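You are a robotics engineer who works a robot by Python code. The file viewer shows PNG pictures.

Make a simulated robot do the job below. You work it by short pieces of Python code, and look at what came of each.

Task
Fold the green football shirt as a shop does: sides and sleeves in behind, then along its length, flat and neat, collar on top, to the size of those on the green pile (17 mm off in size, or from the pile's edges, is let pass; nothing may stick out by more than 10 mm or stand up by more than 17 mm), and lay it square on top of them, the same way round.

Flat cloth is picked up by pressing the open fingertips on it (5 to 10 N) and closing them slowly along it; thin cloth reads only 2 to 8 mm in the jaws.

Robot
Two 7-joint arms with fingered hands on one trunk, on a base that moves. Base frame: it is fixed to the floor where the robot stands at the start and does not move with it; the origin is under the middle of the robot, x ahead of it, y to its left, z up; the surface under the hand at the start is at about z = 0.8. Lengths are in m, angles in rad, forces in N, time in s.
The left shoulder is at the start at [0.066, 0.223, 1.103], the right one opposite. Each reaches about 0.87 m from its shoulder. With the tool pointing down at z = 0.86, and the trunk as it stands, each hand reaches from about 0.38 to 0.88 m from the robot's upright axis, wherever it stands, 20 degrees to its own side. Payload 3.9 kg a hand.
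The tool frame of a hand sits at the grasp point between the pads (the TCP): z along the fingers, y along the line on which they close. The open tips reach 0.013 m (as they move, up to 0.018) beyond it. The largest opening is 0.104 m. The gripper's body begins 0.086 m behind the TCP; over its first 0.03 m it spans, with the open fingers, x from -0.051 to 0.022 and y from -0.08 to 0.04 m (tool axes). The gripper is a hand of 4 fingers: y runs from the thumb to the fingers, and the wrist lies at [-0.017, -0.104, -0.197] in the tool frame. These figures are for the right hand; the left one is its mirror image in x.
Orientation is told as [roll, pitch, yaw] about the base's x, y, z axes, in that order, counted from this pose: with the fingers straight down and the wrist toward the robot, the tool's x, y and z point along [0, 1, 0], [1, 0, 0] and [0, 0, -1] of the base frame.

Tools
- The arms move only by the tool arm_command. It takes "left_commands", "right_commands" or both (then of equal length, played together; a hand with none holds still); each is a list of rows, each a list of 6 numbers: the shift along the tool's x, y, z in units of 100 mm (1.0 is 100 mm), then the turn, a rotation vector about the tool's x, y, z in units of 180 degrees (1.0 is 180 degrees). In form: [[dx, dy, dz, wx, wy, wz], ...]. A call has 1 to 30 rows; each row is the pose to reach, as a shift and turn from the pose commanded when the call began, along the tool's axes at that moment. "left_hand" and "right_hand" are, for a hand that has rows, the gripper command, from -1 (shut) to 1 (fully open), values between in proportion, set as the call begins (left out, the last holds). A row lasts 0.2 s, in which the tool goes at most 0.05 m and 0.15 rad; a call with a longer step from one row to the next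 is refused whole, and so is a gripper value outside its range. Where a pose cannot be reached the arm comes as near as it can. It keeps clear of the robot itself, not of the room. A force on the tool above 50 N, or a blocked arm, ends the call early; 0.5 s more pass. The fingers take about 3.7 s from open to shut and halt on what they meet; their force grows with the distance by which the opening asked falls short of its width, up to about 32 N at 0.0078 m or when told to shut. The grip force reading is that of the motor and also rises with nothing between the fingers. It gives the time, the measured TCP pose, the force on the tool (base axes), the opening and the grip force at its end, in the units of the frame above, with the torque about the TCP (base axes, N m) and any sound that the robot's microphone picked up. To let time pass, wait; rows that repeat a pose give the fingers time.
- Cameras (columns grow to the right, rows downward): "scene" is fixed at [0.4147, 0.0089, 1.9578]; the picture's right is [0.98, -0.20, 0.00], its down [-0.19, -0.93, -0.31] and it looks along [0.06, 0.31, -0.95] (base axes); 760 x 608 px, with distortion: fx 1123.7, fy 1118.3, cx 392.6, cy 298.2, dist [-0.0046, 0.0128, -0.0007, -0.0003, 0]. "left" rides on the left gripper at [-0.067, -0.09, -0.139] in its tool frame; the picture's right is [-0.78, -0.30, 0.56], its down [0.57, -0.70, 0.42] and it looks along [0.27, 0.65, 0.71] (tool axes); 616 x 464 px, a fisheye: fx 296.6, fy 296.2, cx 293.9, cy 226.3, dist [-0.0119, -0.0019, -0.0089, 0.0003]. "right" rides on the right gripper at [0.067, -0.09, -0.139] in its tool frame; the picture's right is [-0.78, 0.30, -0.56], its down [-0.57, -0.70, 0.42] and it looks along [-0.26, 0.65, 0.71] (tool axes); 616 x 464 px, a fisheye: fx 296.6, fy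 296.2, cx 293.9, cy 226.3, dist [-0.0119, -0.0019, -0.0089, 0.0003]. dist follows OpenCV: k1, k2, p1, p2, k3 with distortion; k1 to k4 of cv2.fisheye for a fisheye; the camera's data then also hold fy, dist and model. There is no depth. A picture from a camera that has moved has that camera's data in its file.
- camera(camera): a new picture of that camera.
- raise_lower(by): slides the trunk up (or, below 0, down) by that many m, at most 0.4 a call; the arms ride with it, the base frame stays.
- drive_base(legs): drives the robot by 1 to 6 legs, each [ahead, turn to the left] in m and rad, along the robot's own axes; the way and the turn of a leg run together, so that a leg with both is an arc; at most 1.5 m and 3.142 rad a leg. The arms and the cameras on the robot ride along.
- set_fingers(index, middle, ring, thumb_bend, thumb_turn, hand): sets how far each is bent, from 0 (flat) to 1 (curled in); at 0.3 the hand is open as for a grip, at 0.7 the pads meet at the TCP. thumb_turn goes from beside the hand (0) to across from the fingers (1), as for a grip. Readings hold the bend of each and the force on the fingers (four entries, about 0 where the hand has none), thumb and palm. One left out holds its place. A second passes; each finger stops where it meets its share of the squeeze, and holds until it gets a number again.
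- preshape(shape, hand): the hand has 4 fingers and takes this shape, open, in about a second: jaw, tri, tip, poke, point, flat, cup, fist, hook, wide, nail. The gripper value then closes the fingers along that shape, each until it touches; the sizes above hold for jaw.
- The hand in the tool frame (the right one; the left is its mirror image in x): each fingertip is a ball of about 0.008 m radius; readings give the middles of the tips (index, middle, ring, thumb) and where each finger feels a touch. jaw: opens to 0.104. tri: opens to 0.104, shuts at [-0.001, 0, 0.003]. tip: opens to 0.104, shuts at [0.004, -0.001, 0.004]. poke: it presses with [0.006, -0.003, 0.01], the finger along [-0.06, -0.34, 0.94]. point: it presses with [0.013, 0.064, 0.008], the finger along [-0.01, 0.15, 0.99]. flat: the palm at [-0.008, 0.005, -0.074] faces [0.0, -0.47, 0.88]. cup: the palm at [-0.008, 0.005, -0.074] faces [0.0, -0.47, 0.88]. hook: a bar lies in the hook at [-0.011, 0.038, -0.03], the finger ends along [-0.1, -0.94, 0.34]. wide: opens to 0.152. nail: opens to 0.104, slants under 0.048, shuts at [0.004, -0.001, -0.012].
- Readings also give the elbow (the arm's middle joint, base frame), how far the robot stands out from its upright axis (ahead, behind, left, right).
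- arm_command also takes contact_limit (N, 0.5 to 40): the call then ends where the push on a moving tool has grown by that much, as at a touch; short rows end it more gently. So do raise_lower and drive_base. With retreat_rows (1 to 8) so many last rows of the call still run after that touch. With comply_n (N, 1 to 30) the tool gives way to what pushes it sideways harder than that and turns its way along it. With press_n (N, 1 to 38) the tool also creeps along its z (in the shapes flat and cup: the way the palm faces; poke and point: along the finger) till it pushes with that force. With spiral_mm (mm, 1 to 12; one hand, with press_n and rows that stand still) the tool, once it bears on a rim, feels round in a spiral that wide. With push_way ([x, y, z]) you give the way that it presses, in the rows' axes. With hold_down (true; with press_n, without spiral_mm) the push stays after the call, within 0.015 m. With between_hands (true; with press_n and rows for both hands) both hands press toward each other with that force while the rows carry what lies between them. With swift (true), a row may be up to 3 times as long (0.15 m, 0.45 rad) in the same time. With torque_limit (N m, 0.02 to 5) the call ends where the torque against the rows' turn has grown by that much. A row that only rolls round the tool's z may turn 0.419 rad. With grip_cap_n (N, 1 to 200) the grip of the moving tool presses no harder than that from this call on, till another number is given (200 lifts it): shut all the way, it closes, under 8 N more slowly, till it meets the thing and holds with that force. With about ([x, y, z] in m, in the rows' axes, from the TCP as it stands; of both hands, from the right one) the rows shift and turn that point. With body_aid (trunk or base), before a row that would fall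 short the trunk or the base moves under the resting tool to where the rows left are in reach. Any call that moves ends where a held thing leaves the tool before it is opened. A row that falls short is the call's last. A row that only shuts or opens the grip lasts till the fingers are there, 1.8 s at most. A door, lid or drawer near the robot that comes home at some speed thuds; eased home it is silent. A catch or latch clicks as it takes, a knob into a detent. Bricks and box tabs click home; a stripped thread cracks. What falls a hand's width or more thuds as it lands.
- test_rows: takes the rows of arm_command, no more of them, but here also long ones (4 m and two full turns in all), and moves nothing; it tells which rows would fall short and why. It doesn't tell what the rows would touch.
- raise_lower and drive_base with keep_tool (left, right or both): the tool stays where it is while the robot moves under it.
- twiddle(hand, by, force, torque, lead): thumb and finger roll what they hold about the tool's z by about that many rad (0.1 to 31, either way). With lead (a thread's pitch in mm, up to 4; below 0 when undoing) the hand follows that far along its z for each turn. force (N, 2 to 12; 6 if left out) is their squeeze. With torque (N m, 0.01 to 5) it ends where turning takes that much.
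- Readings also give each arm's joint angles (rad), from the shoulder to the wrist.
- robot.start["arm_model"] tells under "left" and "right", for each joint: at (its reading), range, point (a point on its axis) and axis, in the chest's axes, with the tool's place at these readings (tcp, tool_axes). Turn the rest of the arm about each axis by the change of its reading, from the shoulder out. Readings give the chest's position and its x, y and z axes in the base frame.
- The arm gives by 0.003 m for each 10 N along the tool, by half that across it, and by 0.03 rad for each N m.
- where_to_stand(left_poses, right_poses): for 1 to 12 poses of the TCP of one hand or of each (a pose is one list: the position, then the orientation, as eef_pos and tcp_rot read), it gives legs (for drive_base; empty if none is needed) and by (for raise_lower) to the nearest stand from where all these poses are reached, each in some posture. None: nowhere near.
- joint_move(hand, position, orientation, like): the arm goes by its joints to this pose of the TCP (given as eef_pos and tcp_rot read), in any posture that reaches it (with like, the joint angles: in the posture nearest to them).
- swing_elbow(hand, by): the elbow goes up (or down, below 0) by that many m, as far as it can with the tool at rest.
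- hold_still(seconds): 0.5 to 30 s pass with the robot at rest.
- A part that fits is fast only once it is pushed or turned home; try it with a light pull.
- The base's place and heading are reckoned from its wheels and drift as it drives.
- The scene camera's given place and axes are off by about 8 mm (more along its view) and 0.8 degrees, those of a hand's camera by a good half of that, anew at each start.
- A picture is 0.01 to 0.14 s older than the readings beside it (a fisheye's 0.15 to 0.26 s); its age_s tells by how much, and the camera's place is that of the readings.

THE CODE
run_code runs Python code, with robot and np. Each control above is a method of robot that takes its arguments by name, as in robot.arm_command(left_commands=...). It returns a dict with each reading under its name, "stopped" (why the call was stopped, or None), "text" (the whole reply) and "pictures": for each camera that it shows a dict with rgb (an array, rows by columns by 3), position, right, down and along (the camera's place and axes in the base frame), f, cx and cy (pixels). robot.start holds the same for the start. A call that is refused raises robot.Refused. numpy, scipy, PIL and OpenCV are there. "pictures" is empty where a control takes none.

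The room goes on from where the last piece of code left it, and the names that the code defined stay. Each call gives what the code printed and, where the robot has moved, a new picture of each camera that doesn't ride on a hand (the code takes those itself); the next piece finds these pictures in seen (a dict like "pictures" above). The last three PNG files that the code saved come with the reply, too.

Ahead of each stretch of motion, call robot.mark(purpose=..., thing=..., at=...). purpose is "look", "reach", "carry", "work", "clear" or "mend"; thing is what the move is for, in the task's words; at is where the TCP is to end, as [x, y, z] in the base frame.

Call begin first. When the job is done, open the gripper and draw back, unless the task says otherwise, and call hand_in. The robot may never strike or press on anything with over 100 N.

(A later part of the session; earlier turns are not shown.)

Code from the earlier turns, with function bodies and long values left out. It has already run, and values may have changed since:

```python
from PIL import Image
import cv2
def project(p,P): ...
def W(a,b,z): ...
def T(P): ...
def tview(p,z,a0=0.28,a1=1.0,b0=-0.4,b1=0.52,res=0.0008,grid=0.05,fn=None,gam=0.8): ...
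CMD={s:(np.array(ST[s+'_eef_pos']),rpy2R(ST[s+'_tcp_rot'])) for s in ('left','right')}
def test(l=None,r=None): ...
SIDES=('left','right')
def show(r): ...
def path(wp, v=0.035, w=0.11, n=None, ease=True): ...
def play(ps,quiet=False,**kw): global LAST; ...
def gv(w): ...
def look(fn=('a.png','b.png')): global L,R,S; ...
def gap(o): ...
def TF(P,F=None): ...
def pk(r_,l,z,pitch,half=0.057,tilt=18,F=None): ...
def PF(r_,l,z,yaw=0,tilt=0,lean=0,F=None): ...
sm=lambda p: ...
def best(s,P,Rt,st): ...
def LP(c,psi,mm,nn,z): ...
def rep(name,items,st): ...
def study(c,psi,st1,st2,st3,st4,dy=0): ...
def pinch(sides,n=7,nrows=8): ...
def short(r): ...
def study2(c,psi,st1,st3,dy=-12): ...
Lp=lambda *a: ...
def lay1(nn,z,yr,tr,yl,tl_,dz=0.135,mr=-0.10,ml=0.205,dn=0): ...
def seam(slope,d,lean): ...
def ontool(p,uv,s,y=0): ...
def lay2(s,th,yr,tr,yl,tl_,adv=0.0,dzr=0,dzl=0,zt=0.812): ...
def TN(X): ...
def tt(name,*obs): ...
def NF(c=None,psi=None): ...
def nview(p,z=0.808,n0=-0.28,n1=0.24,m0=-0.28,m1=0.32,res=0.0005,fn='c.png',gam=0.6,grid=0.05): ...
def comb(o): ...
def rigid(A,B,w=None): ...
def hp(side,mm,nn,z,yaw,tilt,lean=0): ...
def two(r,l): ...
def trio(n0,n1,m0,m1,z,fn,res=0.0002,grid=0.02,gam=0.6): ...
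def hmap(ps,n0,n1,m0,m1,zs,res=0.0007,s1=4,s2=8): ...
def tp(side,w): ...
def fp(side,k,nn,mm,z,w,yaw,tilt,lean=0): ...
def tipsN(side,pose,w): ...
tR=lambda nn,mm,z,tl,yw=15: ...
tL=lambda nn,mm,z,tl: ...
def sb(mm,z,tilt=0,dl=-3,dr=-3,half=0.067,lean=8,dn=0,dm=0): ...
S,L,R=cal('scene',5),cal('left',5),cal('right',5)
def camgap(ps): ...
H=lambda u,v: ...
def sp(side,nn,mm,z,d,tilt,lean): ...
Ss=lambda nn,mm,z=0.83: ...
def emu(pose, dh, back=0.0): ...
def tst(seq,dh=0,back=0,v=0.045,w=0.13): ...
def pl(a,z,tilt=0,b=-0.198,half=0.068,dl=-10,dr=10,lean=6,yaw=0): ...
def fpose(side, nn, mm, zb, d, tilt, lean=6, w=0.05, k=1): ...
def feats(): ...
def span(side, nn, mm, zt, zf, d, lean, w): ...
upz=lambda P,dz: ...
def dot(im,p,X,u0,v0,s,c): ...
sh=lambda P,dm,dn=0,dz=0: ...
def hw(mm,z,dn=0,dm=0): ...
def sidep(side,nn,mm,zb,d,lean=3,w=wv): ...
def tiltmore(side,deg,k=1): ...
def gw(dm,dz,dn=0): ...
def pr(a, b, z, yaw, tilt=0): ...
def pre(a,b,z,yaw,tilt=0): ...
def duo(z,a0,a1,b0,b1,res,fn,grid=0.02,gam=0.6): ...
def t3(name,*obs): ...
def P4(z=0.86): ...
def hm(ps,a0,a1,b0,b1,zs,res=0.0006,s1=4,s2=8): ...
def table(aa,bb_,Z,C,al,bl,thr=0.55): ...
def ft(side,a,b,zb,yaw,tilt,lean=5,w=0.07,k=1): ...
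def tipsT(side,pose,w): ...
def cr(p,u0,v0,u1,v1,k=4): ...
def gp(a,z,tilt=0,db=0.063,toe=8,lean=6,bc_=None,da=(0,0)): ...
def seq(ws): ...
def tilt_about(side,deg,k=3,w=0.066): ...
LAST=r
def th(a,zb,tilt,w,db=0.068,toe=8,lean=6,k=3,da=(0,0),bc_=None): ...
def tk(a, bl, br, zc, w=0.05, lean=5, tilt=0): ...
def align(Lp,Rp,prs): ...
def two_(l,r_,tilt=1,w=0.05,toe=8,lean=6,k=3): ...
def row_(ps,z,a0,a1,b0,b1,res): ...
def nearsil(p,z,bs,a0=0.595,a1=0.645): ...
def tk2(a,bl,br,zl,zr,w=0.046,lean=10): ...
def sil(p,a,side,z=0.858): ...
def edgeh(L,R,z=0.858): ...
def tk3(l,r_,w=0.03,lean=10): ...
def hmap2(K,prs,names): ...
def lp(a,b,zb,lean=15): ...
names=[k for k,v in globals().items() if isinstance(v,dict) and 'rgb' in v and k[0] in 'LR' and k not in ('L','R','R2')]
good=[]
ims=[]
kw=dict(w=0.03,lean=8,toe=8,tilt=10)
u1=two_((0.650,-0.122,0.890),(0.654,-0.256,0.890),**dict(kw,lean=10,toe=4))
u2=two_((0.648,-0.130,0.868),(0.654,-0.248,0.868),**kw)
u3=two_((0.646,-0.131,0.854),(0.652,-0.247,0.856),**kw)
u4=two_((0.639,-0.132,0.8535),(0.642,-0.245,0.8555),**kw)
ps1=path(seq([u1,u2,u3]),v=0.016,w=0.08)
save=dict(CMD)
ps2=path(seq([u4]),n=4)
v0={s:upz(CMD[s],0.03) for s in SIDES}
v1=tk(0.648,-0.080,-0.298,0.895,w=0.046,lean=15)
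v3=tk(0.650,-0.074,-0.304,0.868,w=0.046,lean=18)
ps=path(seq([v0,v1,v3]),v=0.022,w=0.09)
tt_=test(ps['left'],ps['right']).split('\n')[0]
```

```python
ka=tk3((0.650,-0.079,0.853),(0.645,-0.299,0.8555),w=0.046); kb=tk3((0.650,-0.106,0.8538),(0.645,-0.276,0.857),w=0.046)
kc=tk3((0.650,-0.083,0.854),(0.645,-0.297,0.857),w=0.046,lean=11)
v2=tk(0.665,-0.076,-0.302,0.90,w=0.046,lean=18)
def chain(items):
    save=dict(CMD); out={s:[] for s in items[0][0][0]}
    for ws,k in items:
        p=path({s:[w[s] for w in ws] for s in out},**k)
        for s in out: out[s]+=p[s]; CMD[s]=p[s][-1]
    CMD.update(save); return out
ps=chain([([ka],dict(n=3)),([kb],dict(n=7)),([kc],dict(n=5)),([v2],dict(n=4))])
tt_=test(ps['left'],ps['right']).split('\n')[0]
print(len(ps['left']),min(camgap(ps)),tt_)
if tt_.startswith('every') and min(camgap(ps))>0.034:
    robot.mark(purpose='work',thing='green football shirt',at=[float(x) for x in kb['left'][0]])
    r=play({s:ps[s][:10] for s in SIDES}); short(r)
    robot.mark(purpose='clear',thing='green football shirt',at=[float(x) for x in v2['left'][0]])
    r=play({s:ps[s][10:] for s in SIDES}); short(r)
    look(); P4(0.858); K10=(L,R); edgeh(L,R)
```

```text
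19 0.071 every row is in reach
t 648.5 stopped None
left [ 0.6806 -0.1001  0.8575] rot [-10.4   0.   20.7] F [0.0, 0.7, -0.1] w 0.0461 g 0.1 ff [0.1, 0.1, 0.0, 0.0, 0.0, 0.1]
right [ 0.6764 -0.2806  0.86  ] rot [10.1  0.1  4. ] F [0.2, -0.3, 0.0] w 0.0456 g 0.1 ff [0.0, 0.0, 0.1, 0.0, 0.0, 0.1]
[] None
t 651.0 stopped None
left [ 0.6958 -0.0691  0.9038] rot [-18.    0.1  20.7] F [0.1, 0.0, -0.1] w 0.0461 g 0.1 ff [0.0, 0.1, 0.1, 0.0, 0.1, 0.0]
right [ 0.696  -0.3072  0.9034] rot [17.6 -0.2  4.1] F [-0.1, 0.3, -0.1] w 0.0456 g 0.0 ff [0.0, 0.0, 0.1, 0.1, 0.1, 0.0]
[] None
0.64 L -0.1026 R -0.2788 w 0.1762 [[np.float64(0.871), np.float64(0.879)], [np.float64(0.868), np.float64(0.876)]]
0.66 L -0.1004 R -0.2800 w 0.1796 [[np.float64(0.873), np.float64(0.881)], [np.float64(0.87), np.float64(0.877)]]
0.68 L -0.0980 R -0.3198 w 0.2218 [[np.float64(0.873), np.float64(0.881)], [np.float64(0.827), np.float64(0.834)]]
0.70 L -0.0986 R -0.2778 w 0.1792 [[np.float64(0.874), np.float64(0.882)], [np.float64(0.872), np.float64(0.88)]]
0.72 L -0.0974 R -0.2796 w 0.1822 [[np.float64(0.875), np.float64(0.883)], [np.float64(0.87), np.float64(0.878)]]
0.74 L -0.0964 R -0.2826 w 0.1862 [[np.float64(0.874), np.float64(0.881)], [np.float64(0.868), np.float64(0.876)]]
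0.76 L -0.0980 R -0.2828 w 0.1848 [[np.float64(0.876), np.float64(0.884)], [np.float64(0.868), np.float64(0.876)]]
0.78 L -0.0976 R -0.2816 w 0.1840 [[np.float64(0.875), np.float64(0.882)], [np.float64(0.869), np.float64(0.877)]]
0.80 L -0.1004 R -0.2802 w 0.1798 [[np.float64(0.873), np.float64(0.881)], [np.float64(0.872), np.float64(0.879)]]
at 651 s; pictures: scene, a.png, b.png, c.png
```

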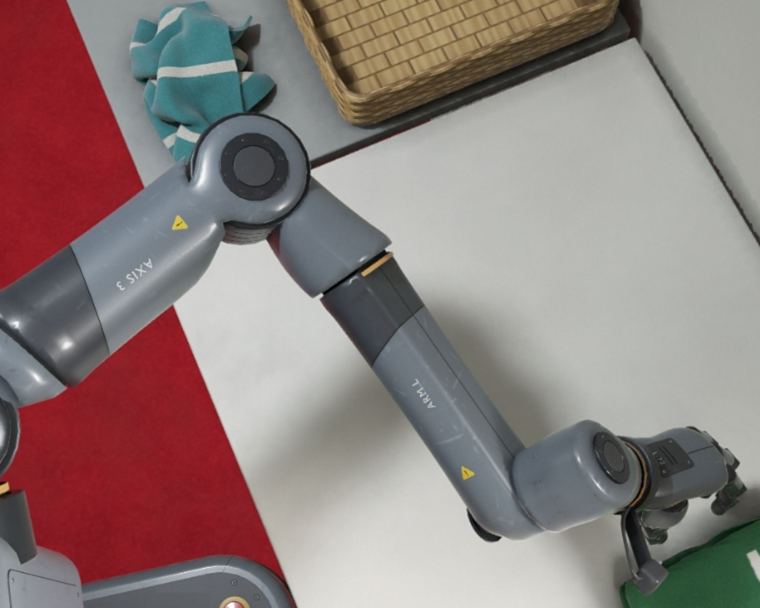

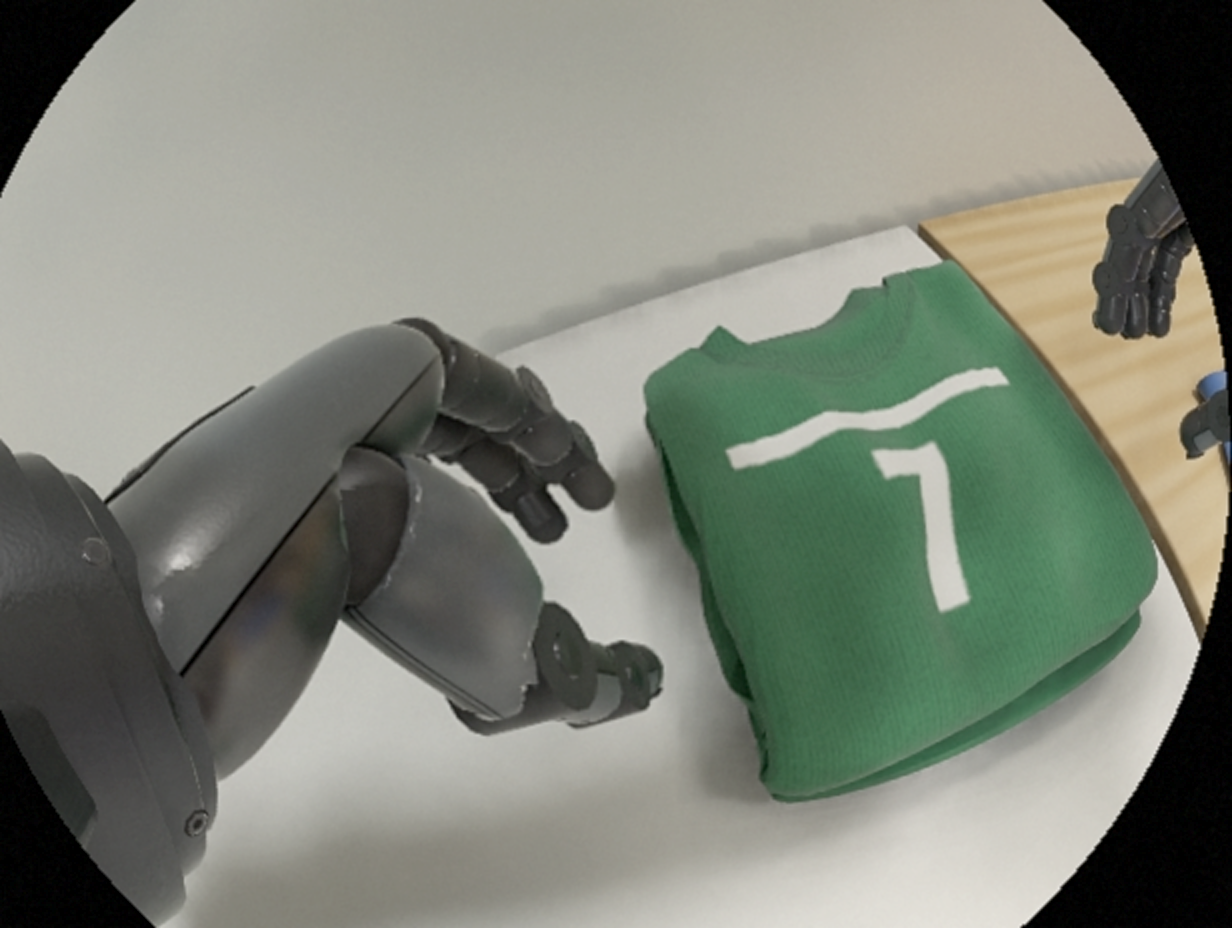

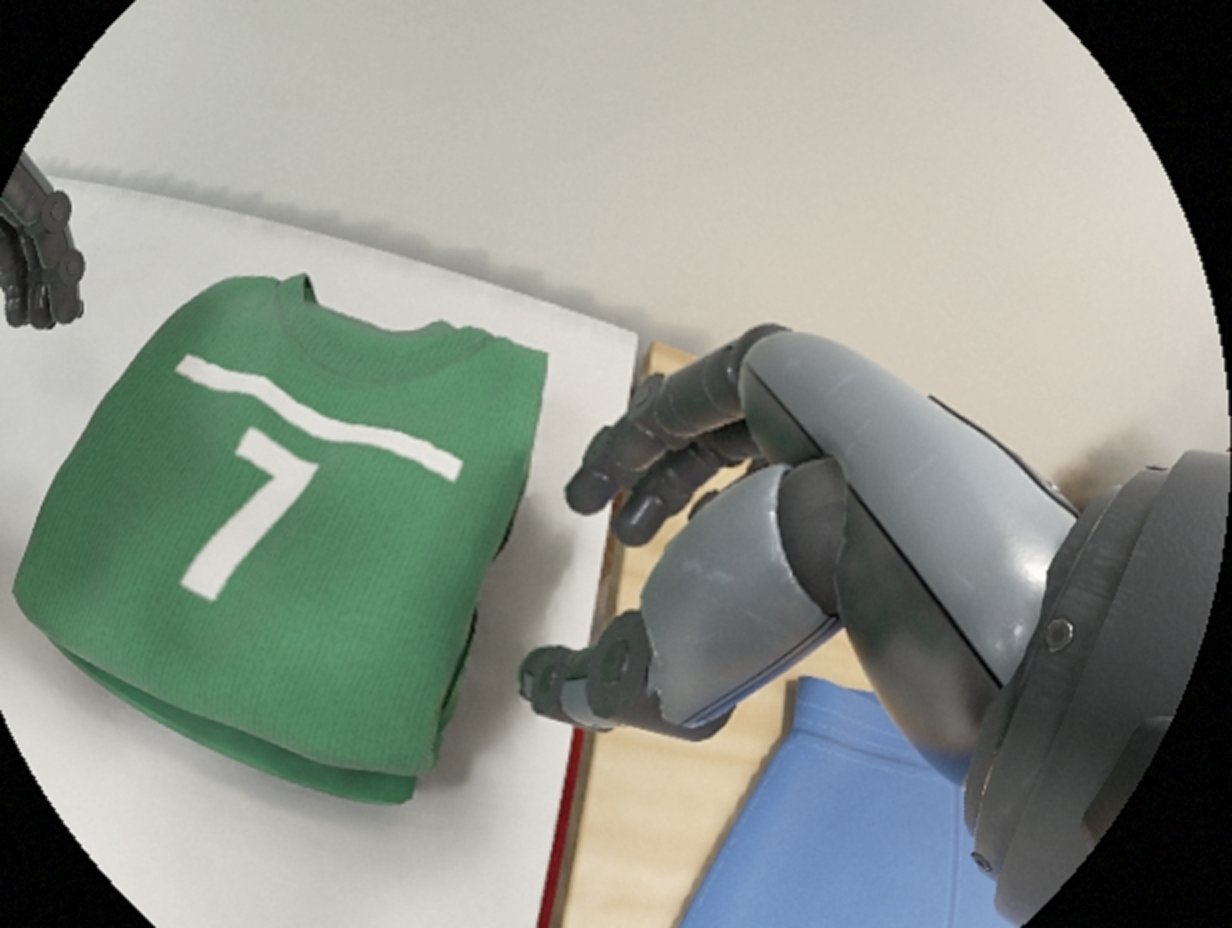

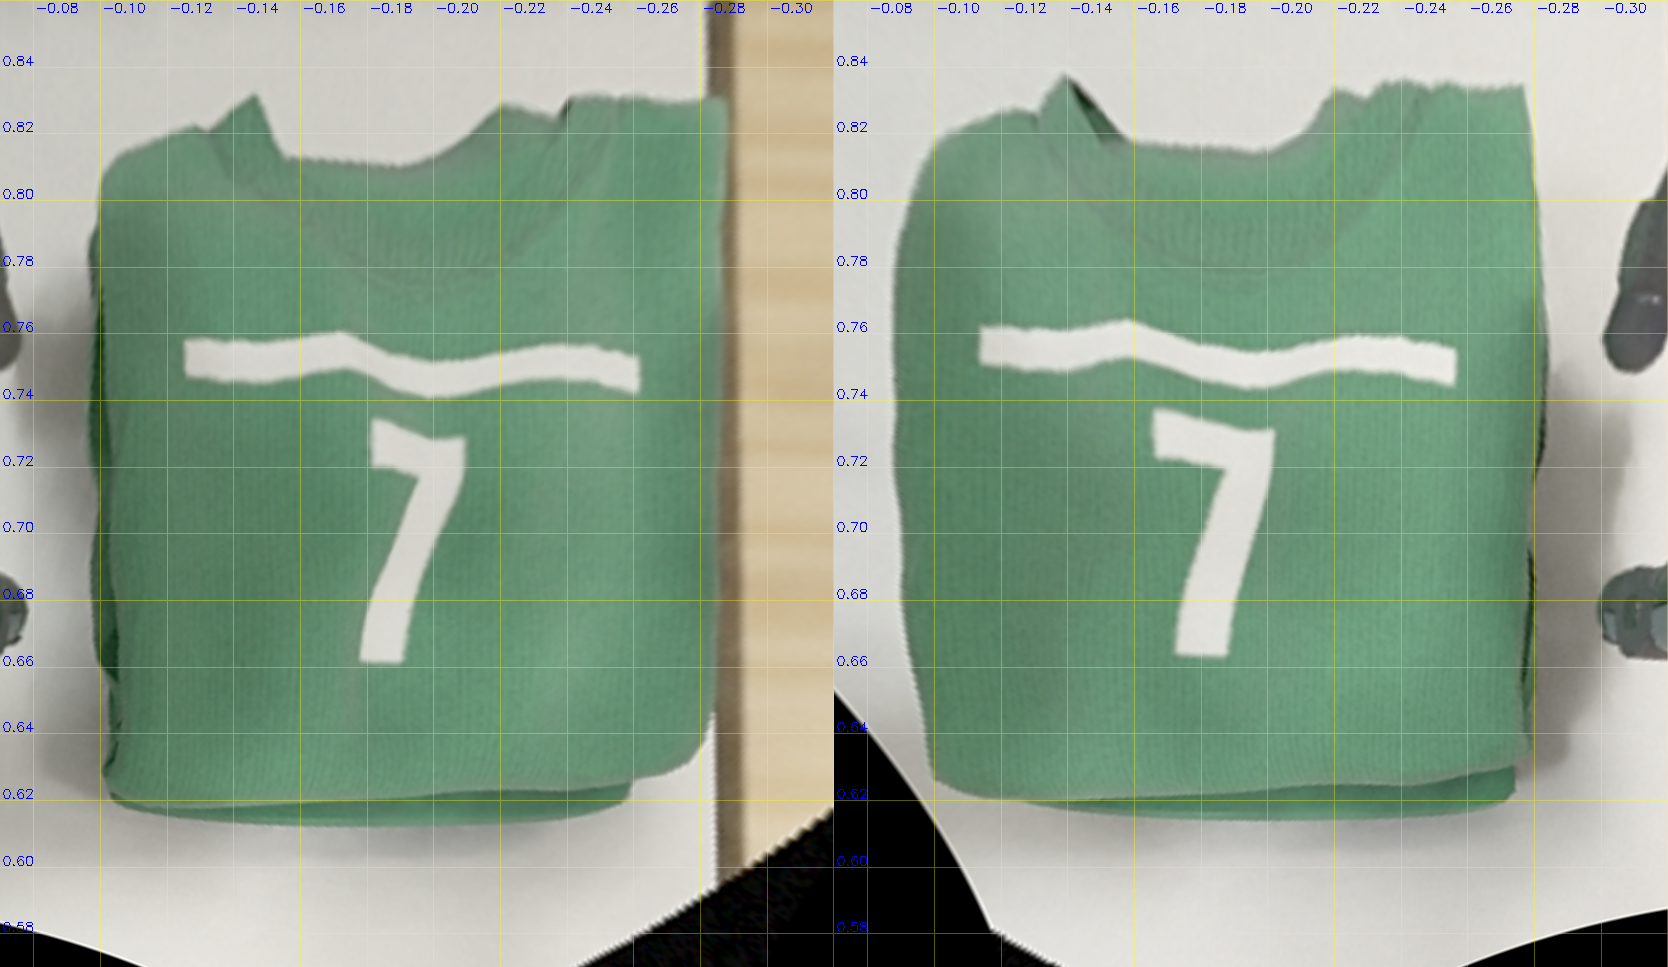

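```python
kw=dict(w=0.03,lean=7,toe=8,tilt=12)
u1=two_((0.762,-0.118,0.895),(0.766,-0.262,0.895),**dict(kw,lean=9,toe=5,tilt=10))
u2=two_((0.773,-0.128,0.869),(0.779,-0.254,0.869),**kw)
u3=two_((0.774,-0.128,0.8565),(0.780,-0.254,0.8580),**kw)
u4=two_((0.812,-0.128,0.8535),(0.811,-0.254,0.8555),**dict(kw,tilt=19))
for s in SIDES: print(tipsT(s,u4[s],0.03),T(u4[s][0]).round(3))
ps=chain([([u1,u2,u3],dict(v=0.025,w=0.08)),([u4],dict(n=9))])
print([tipsT('left',p,0.03)[[3]].tolist() for p in ps['left']])
tt_=test(ps['left'],ps['right']).split('\n')[0]
print(len(ps['left']),min(camgap(ps)),tt_)
if tt_.startswith('every') and min(camgap(ps))>0.034:
    robot.mark(purpose='mend',thing='green football shirt',at=[float(x) for x in u4['left'][0]])
    r=play(ps,left_hand=gv(0.03),right_hand=gv(0.03)); short(r)
    look(); duo(0.86,0.62,0.89,-0.32,-0.07,0.0003,'c.png')
```

```text
[[ 0.854 -0.143  0.877]
 [ 0.858 -0.124  0.874]
 [ 0.86  -0.103  0.876]
 [ 0.812 -0.128  0.862]] [ 0.833 -0.131  0.872]
[[ 0.853 -0.239  0.879]
 [ 0.857 -0.258  0.876]
 [ 0.859 -0.279  0.878]
 [ 0.811 -0.254  0.864]] [ 0.832 -0.251  0.874]
[[[0.682, -0.078, 0.901]], [[0.704, -0.088, 0.903]], [[0.726, -0.098, 0.904]], [[0.743, -0.107, 0.904]], [[0.758, -0.115, 0.903]], [[0.769, -0.124, 0.894]], [[0.774, -0.128, 0.872]], [[0.774, -0.128, 0.865]], [[0.776, -0.128, 0.864]], [[0.78, -0.128, 0.864]], [[0.785, -0.128, 0.864]], [[0.79, -0.128, 0.863]], [[0.796, -0.128, 0.863]], [[0.801, -0.128, 0.862]], [[0.806, -0.128, 0.862]], [[0.81, -0.128, 0.862]], [[0.812, -0.128, 0.862]]]
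17 0.055 every row is in reach
t 654.7 stopped None
left [ 0.8313 -0.1295  0.8742] rot [ -7.2 -18.7   4.4] F [-1.7, -0.5, 3.2] w 0.0298 g 0.0 ff [0.1, 0.1, 0.0, 0.0, 0.0, 0.1]
right [ 0.831  -0.2512  0.8754] rot [  6.7 -18.9  20.4] F [-1.3, -0.1, 2.1] w 0.03 g 0.1 ff [0.1, 0.0, 0.0, 0.0, 0.0, 0.0]
[] None
at 655 s; pictures: scene, a.png, b.png, c.png
```

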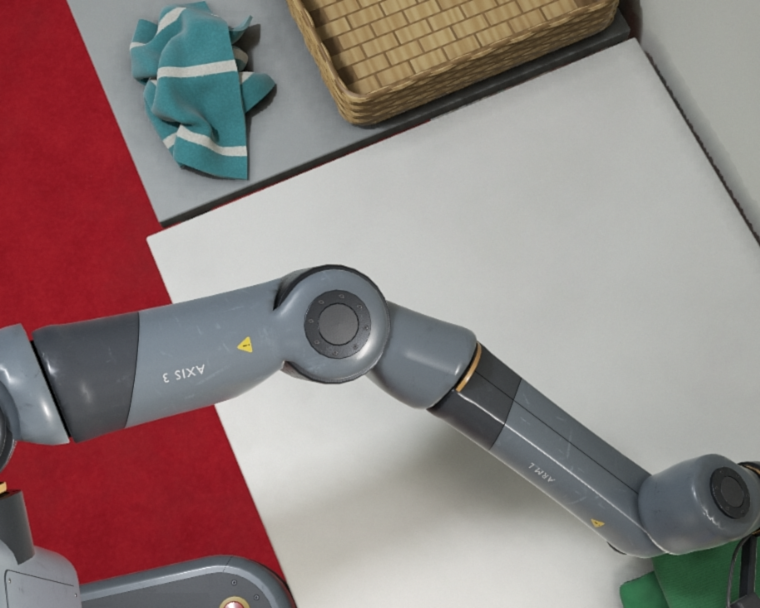

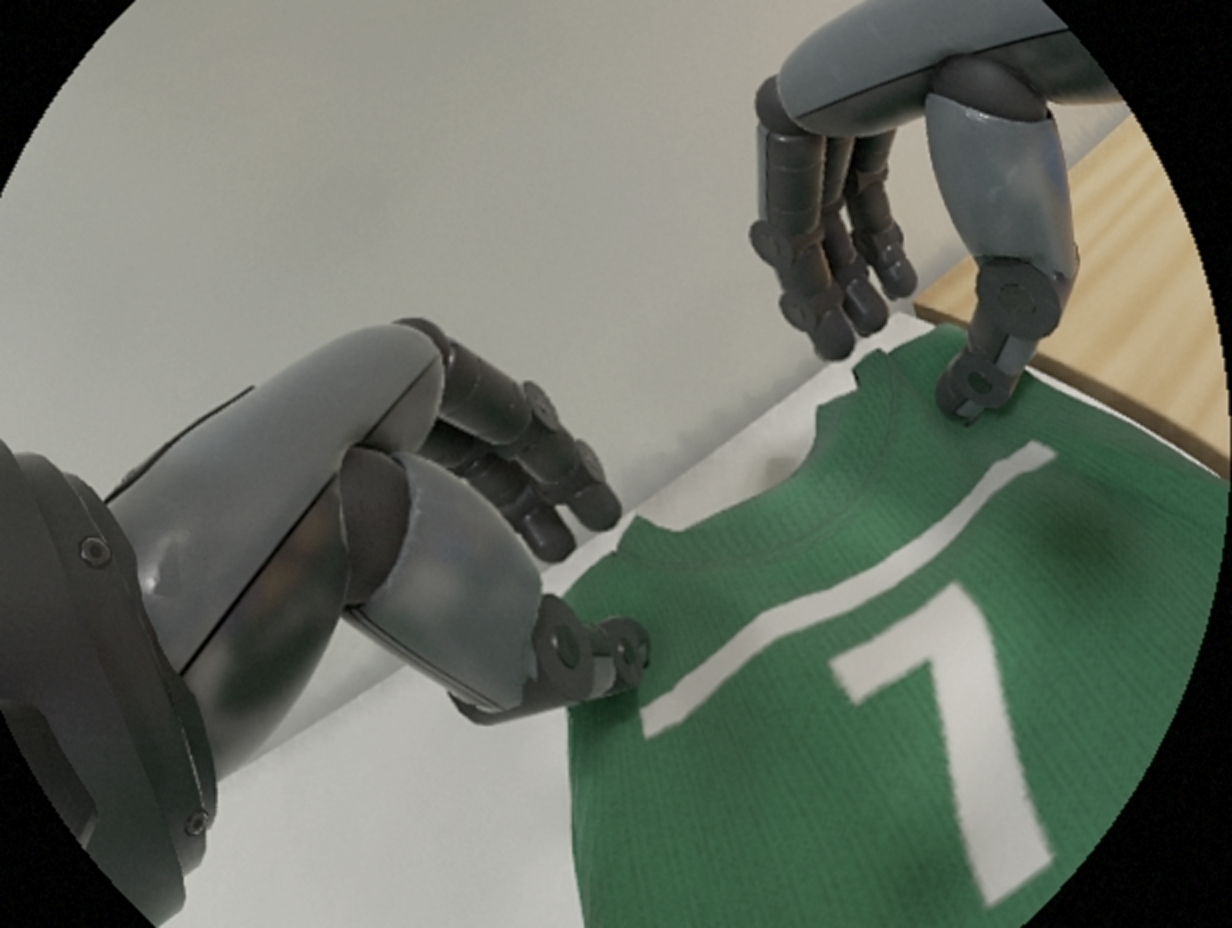

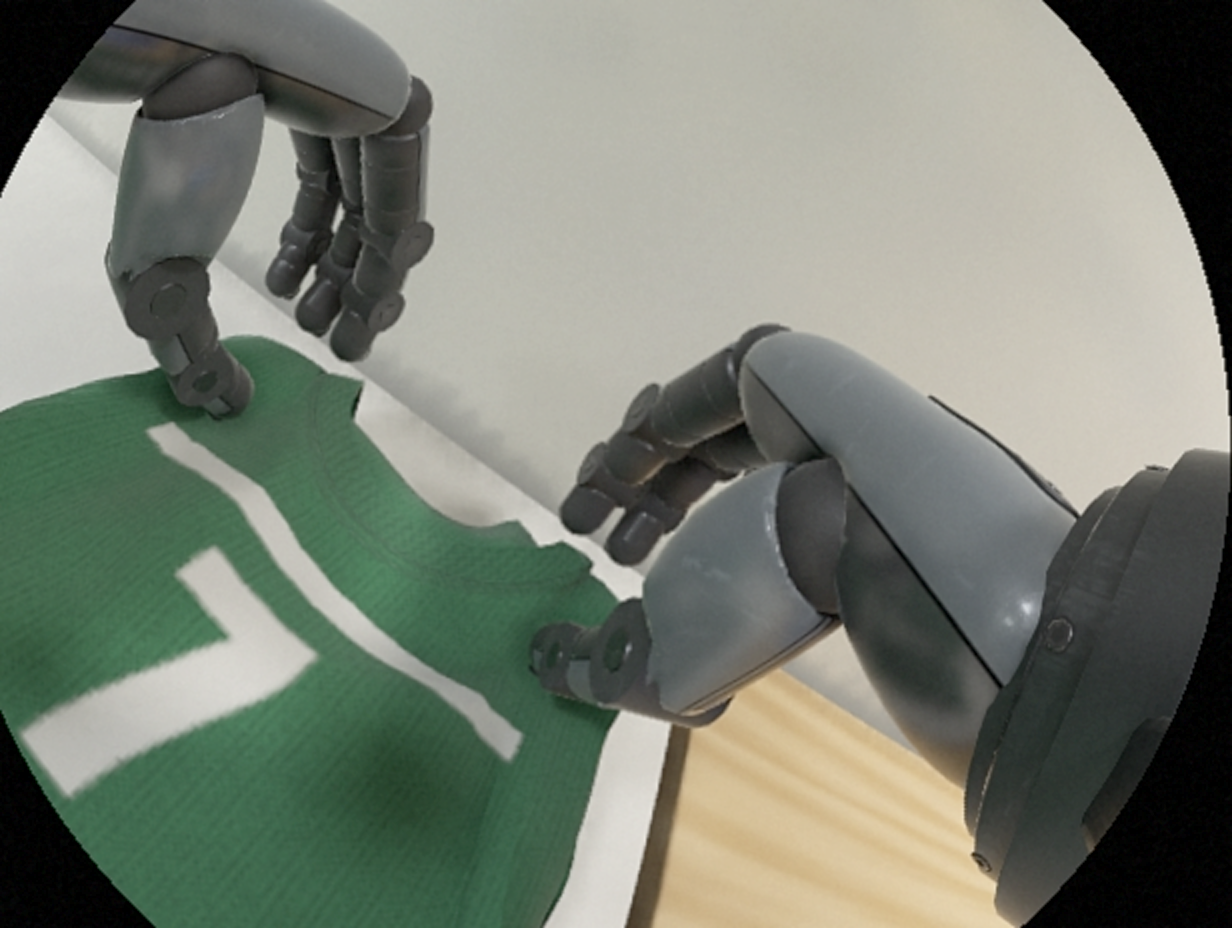

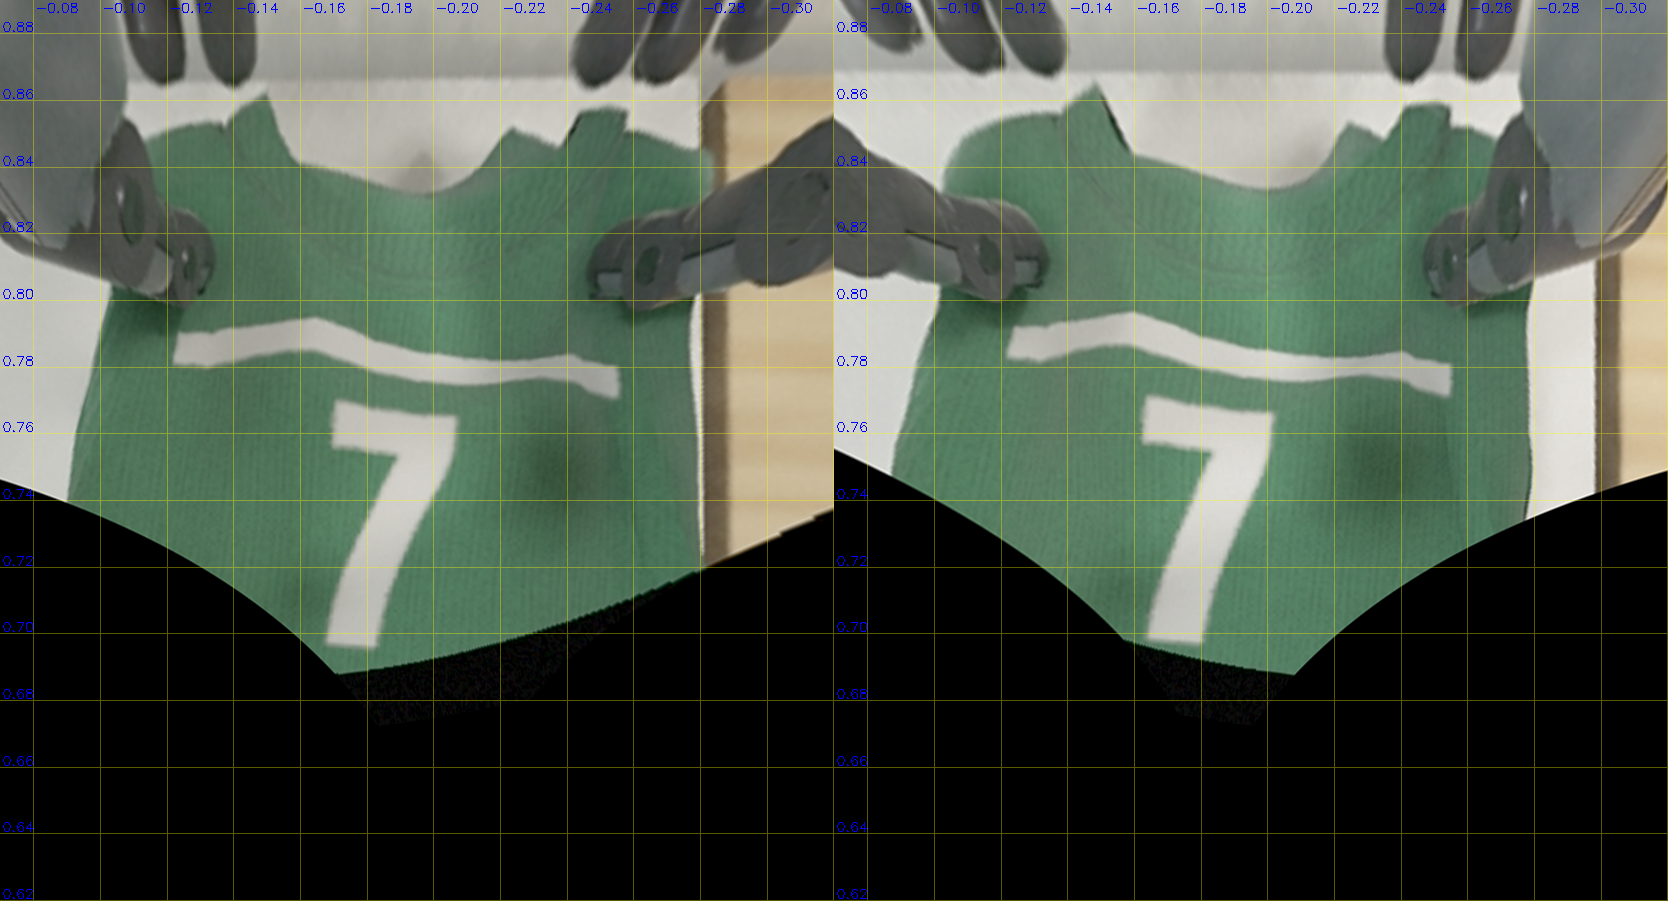

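```python
u6={s:upz(CMD[s],0.032) for s in SIDES}
hv=gp(0.675,0.925,0,db=0.085,toe=4,lean=10,bc_=-0.188)
ps=path(seq([u6,hv]),v=0.03,w=0.09)
tt_=test(ps['left'],ps['right']).split('\n')[0]
print(len(ps['left']),min(camgap(ps)),tt_)
if tt_.startswith('every') and min(camgap(ps))>0.034:
    robot.mark(purpose='reach',thing='green football shirt',at=[float(x) for x in gp(0.655,0.862,bc_=-0.188)['left'][0]])
    r=play(ps); short(r)
    look(); duo(0.858,0.59,0.88,-0.32,-0.07,0.0003,'c.png'); K11=(L,R)
    for p in (L,R): print(T(p['position']).round(3))
```

```text
9 0.059 every row is in reach
t 657.4 stopped None
left [ 0.675  -0.1021  0.9252] rot [-10.    0.1   8.7] F [0.2, 0.1, 0.0] w 0.0266 g 0.0 ff [0.1, 0.0, 0.0, 0.0, 0.1, 0.1]
right [ 0.6748 -0.2727  0.9241] rot [ 9.9 -0.1 16.6] F [0.0, 0.1, -0.1] w 0.0295 g 0.1 ff [0.0, 0.0, 0.1, 0.0, 0.0, 0.1]
[] None
[ 0.586 -0.138  1.076]
[ 0.585 -0.235  1.074]
at 657 s; pictures: scene, a.png, b.png, c.png
```

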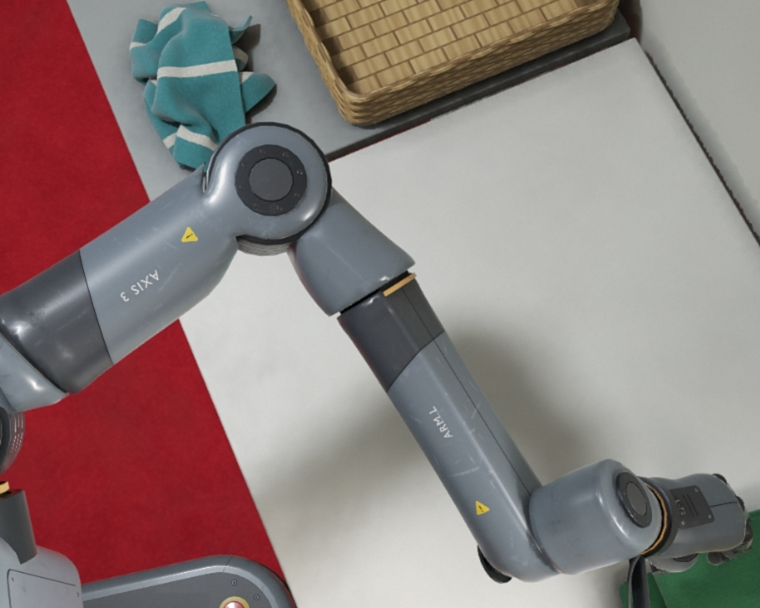

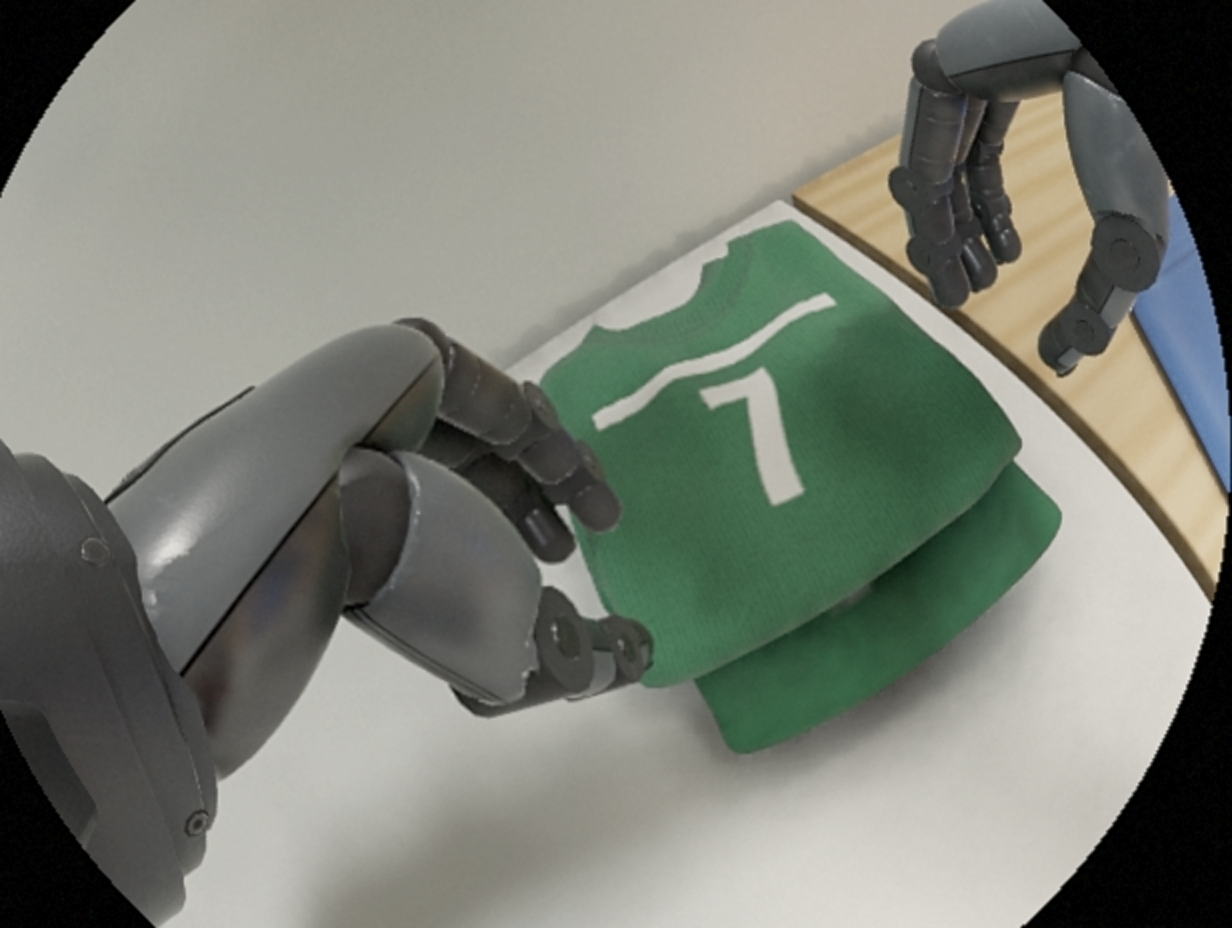

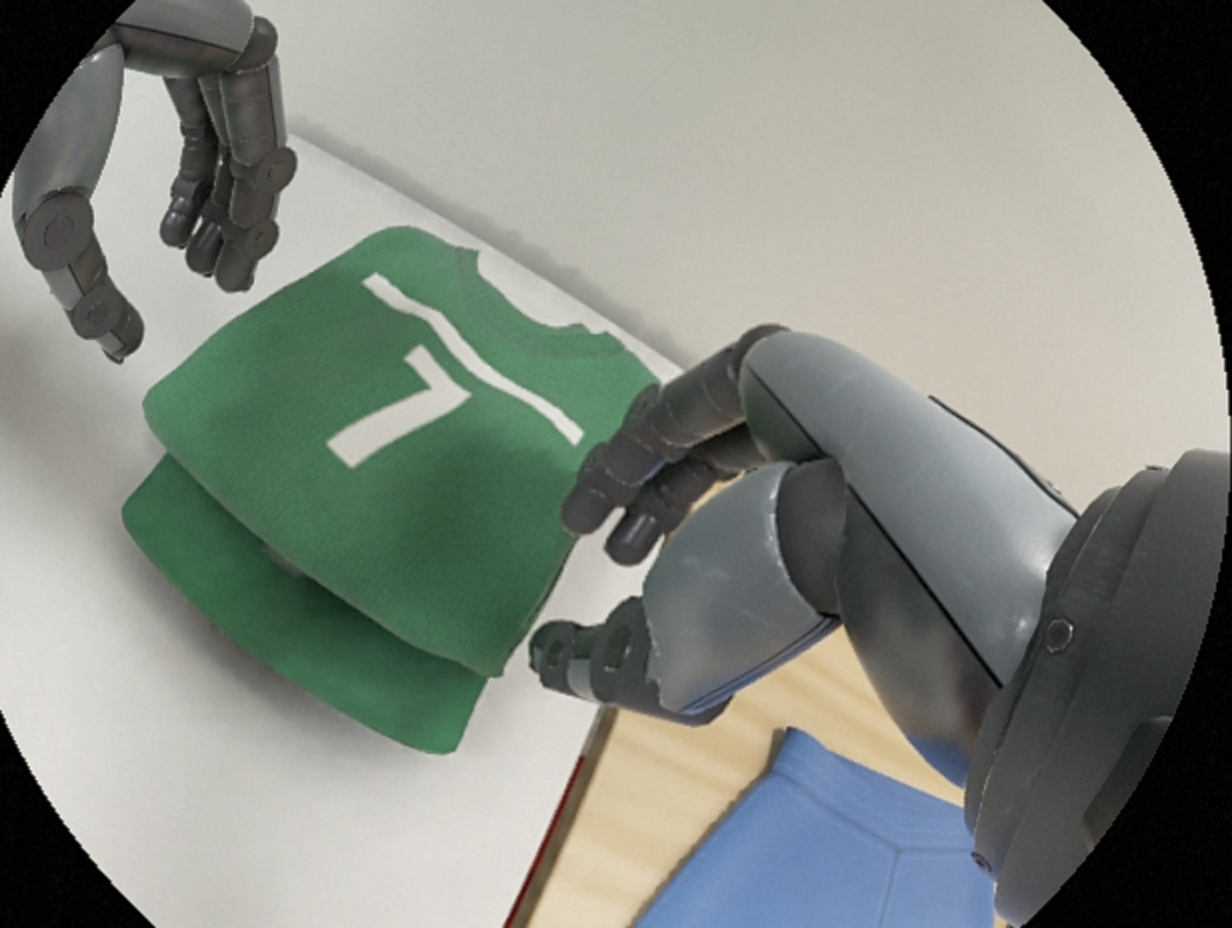

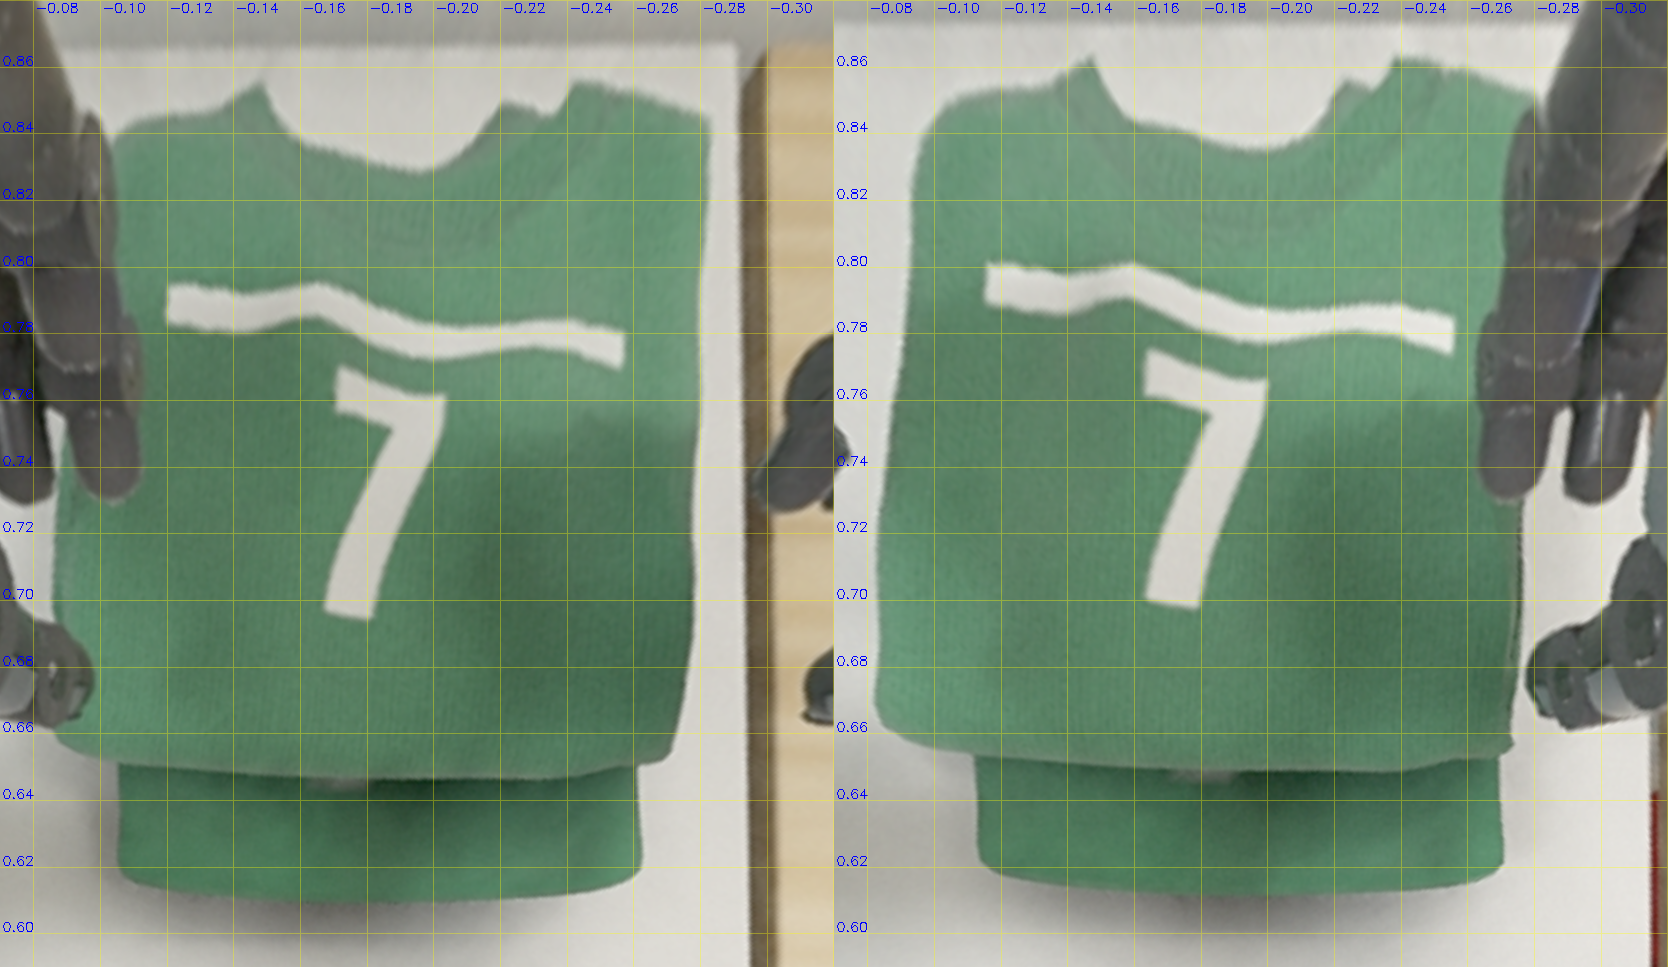

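```python
import inspect,time
look(); P4(0.862)
show(LAST)
for s in SIDES: print(s,T(CMD[s][0]).round(4),tipsT(s,CMD[s],0.03))
print(T(L['position']),T(R['position']))
```

```text
t 657.4 stopped None
left [ 0.675  -0.1021  0.9252] rot [-10.    0.1   8.7] F [0.2, 0.1, 0.0] w 0.0266 g 0.0 ff [0.1, 0.0, 0.0, 0.0, 0.1, 0.1]
right [ 0.6748 -0.2727  0.9241] rot [ 9.9 -0.1 16.6] F [0.0, 0.1, -0.1] w 0.0295 g 0.1 ff [0.0, 0.0, 0.1, 0.0, 0.0, 0.1]
left [ 0.675 -0.103  0.925] [[ 0.697 -0.114  0.923]
 [ 0.699 -0.095  0.919]
 [ 0.7   -0.074  0.919]
 [ 0.651 -0.102  0.922]]
right [ 0.675 -0.273  0.925] [[ 0.697 -0.262  0.923]
 [ 0.699 -0.281  0.919]
 [ 0.7   -0.302  0.919]
 [ 0.651 -0.274  0.922]]
[ 0.58592327 -0.13770457  1.07593717] [ 0.58518099 -0.23531638  1.07413578]
at 657 s; pictures: a.png, b.png, c.png
```

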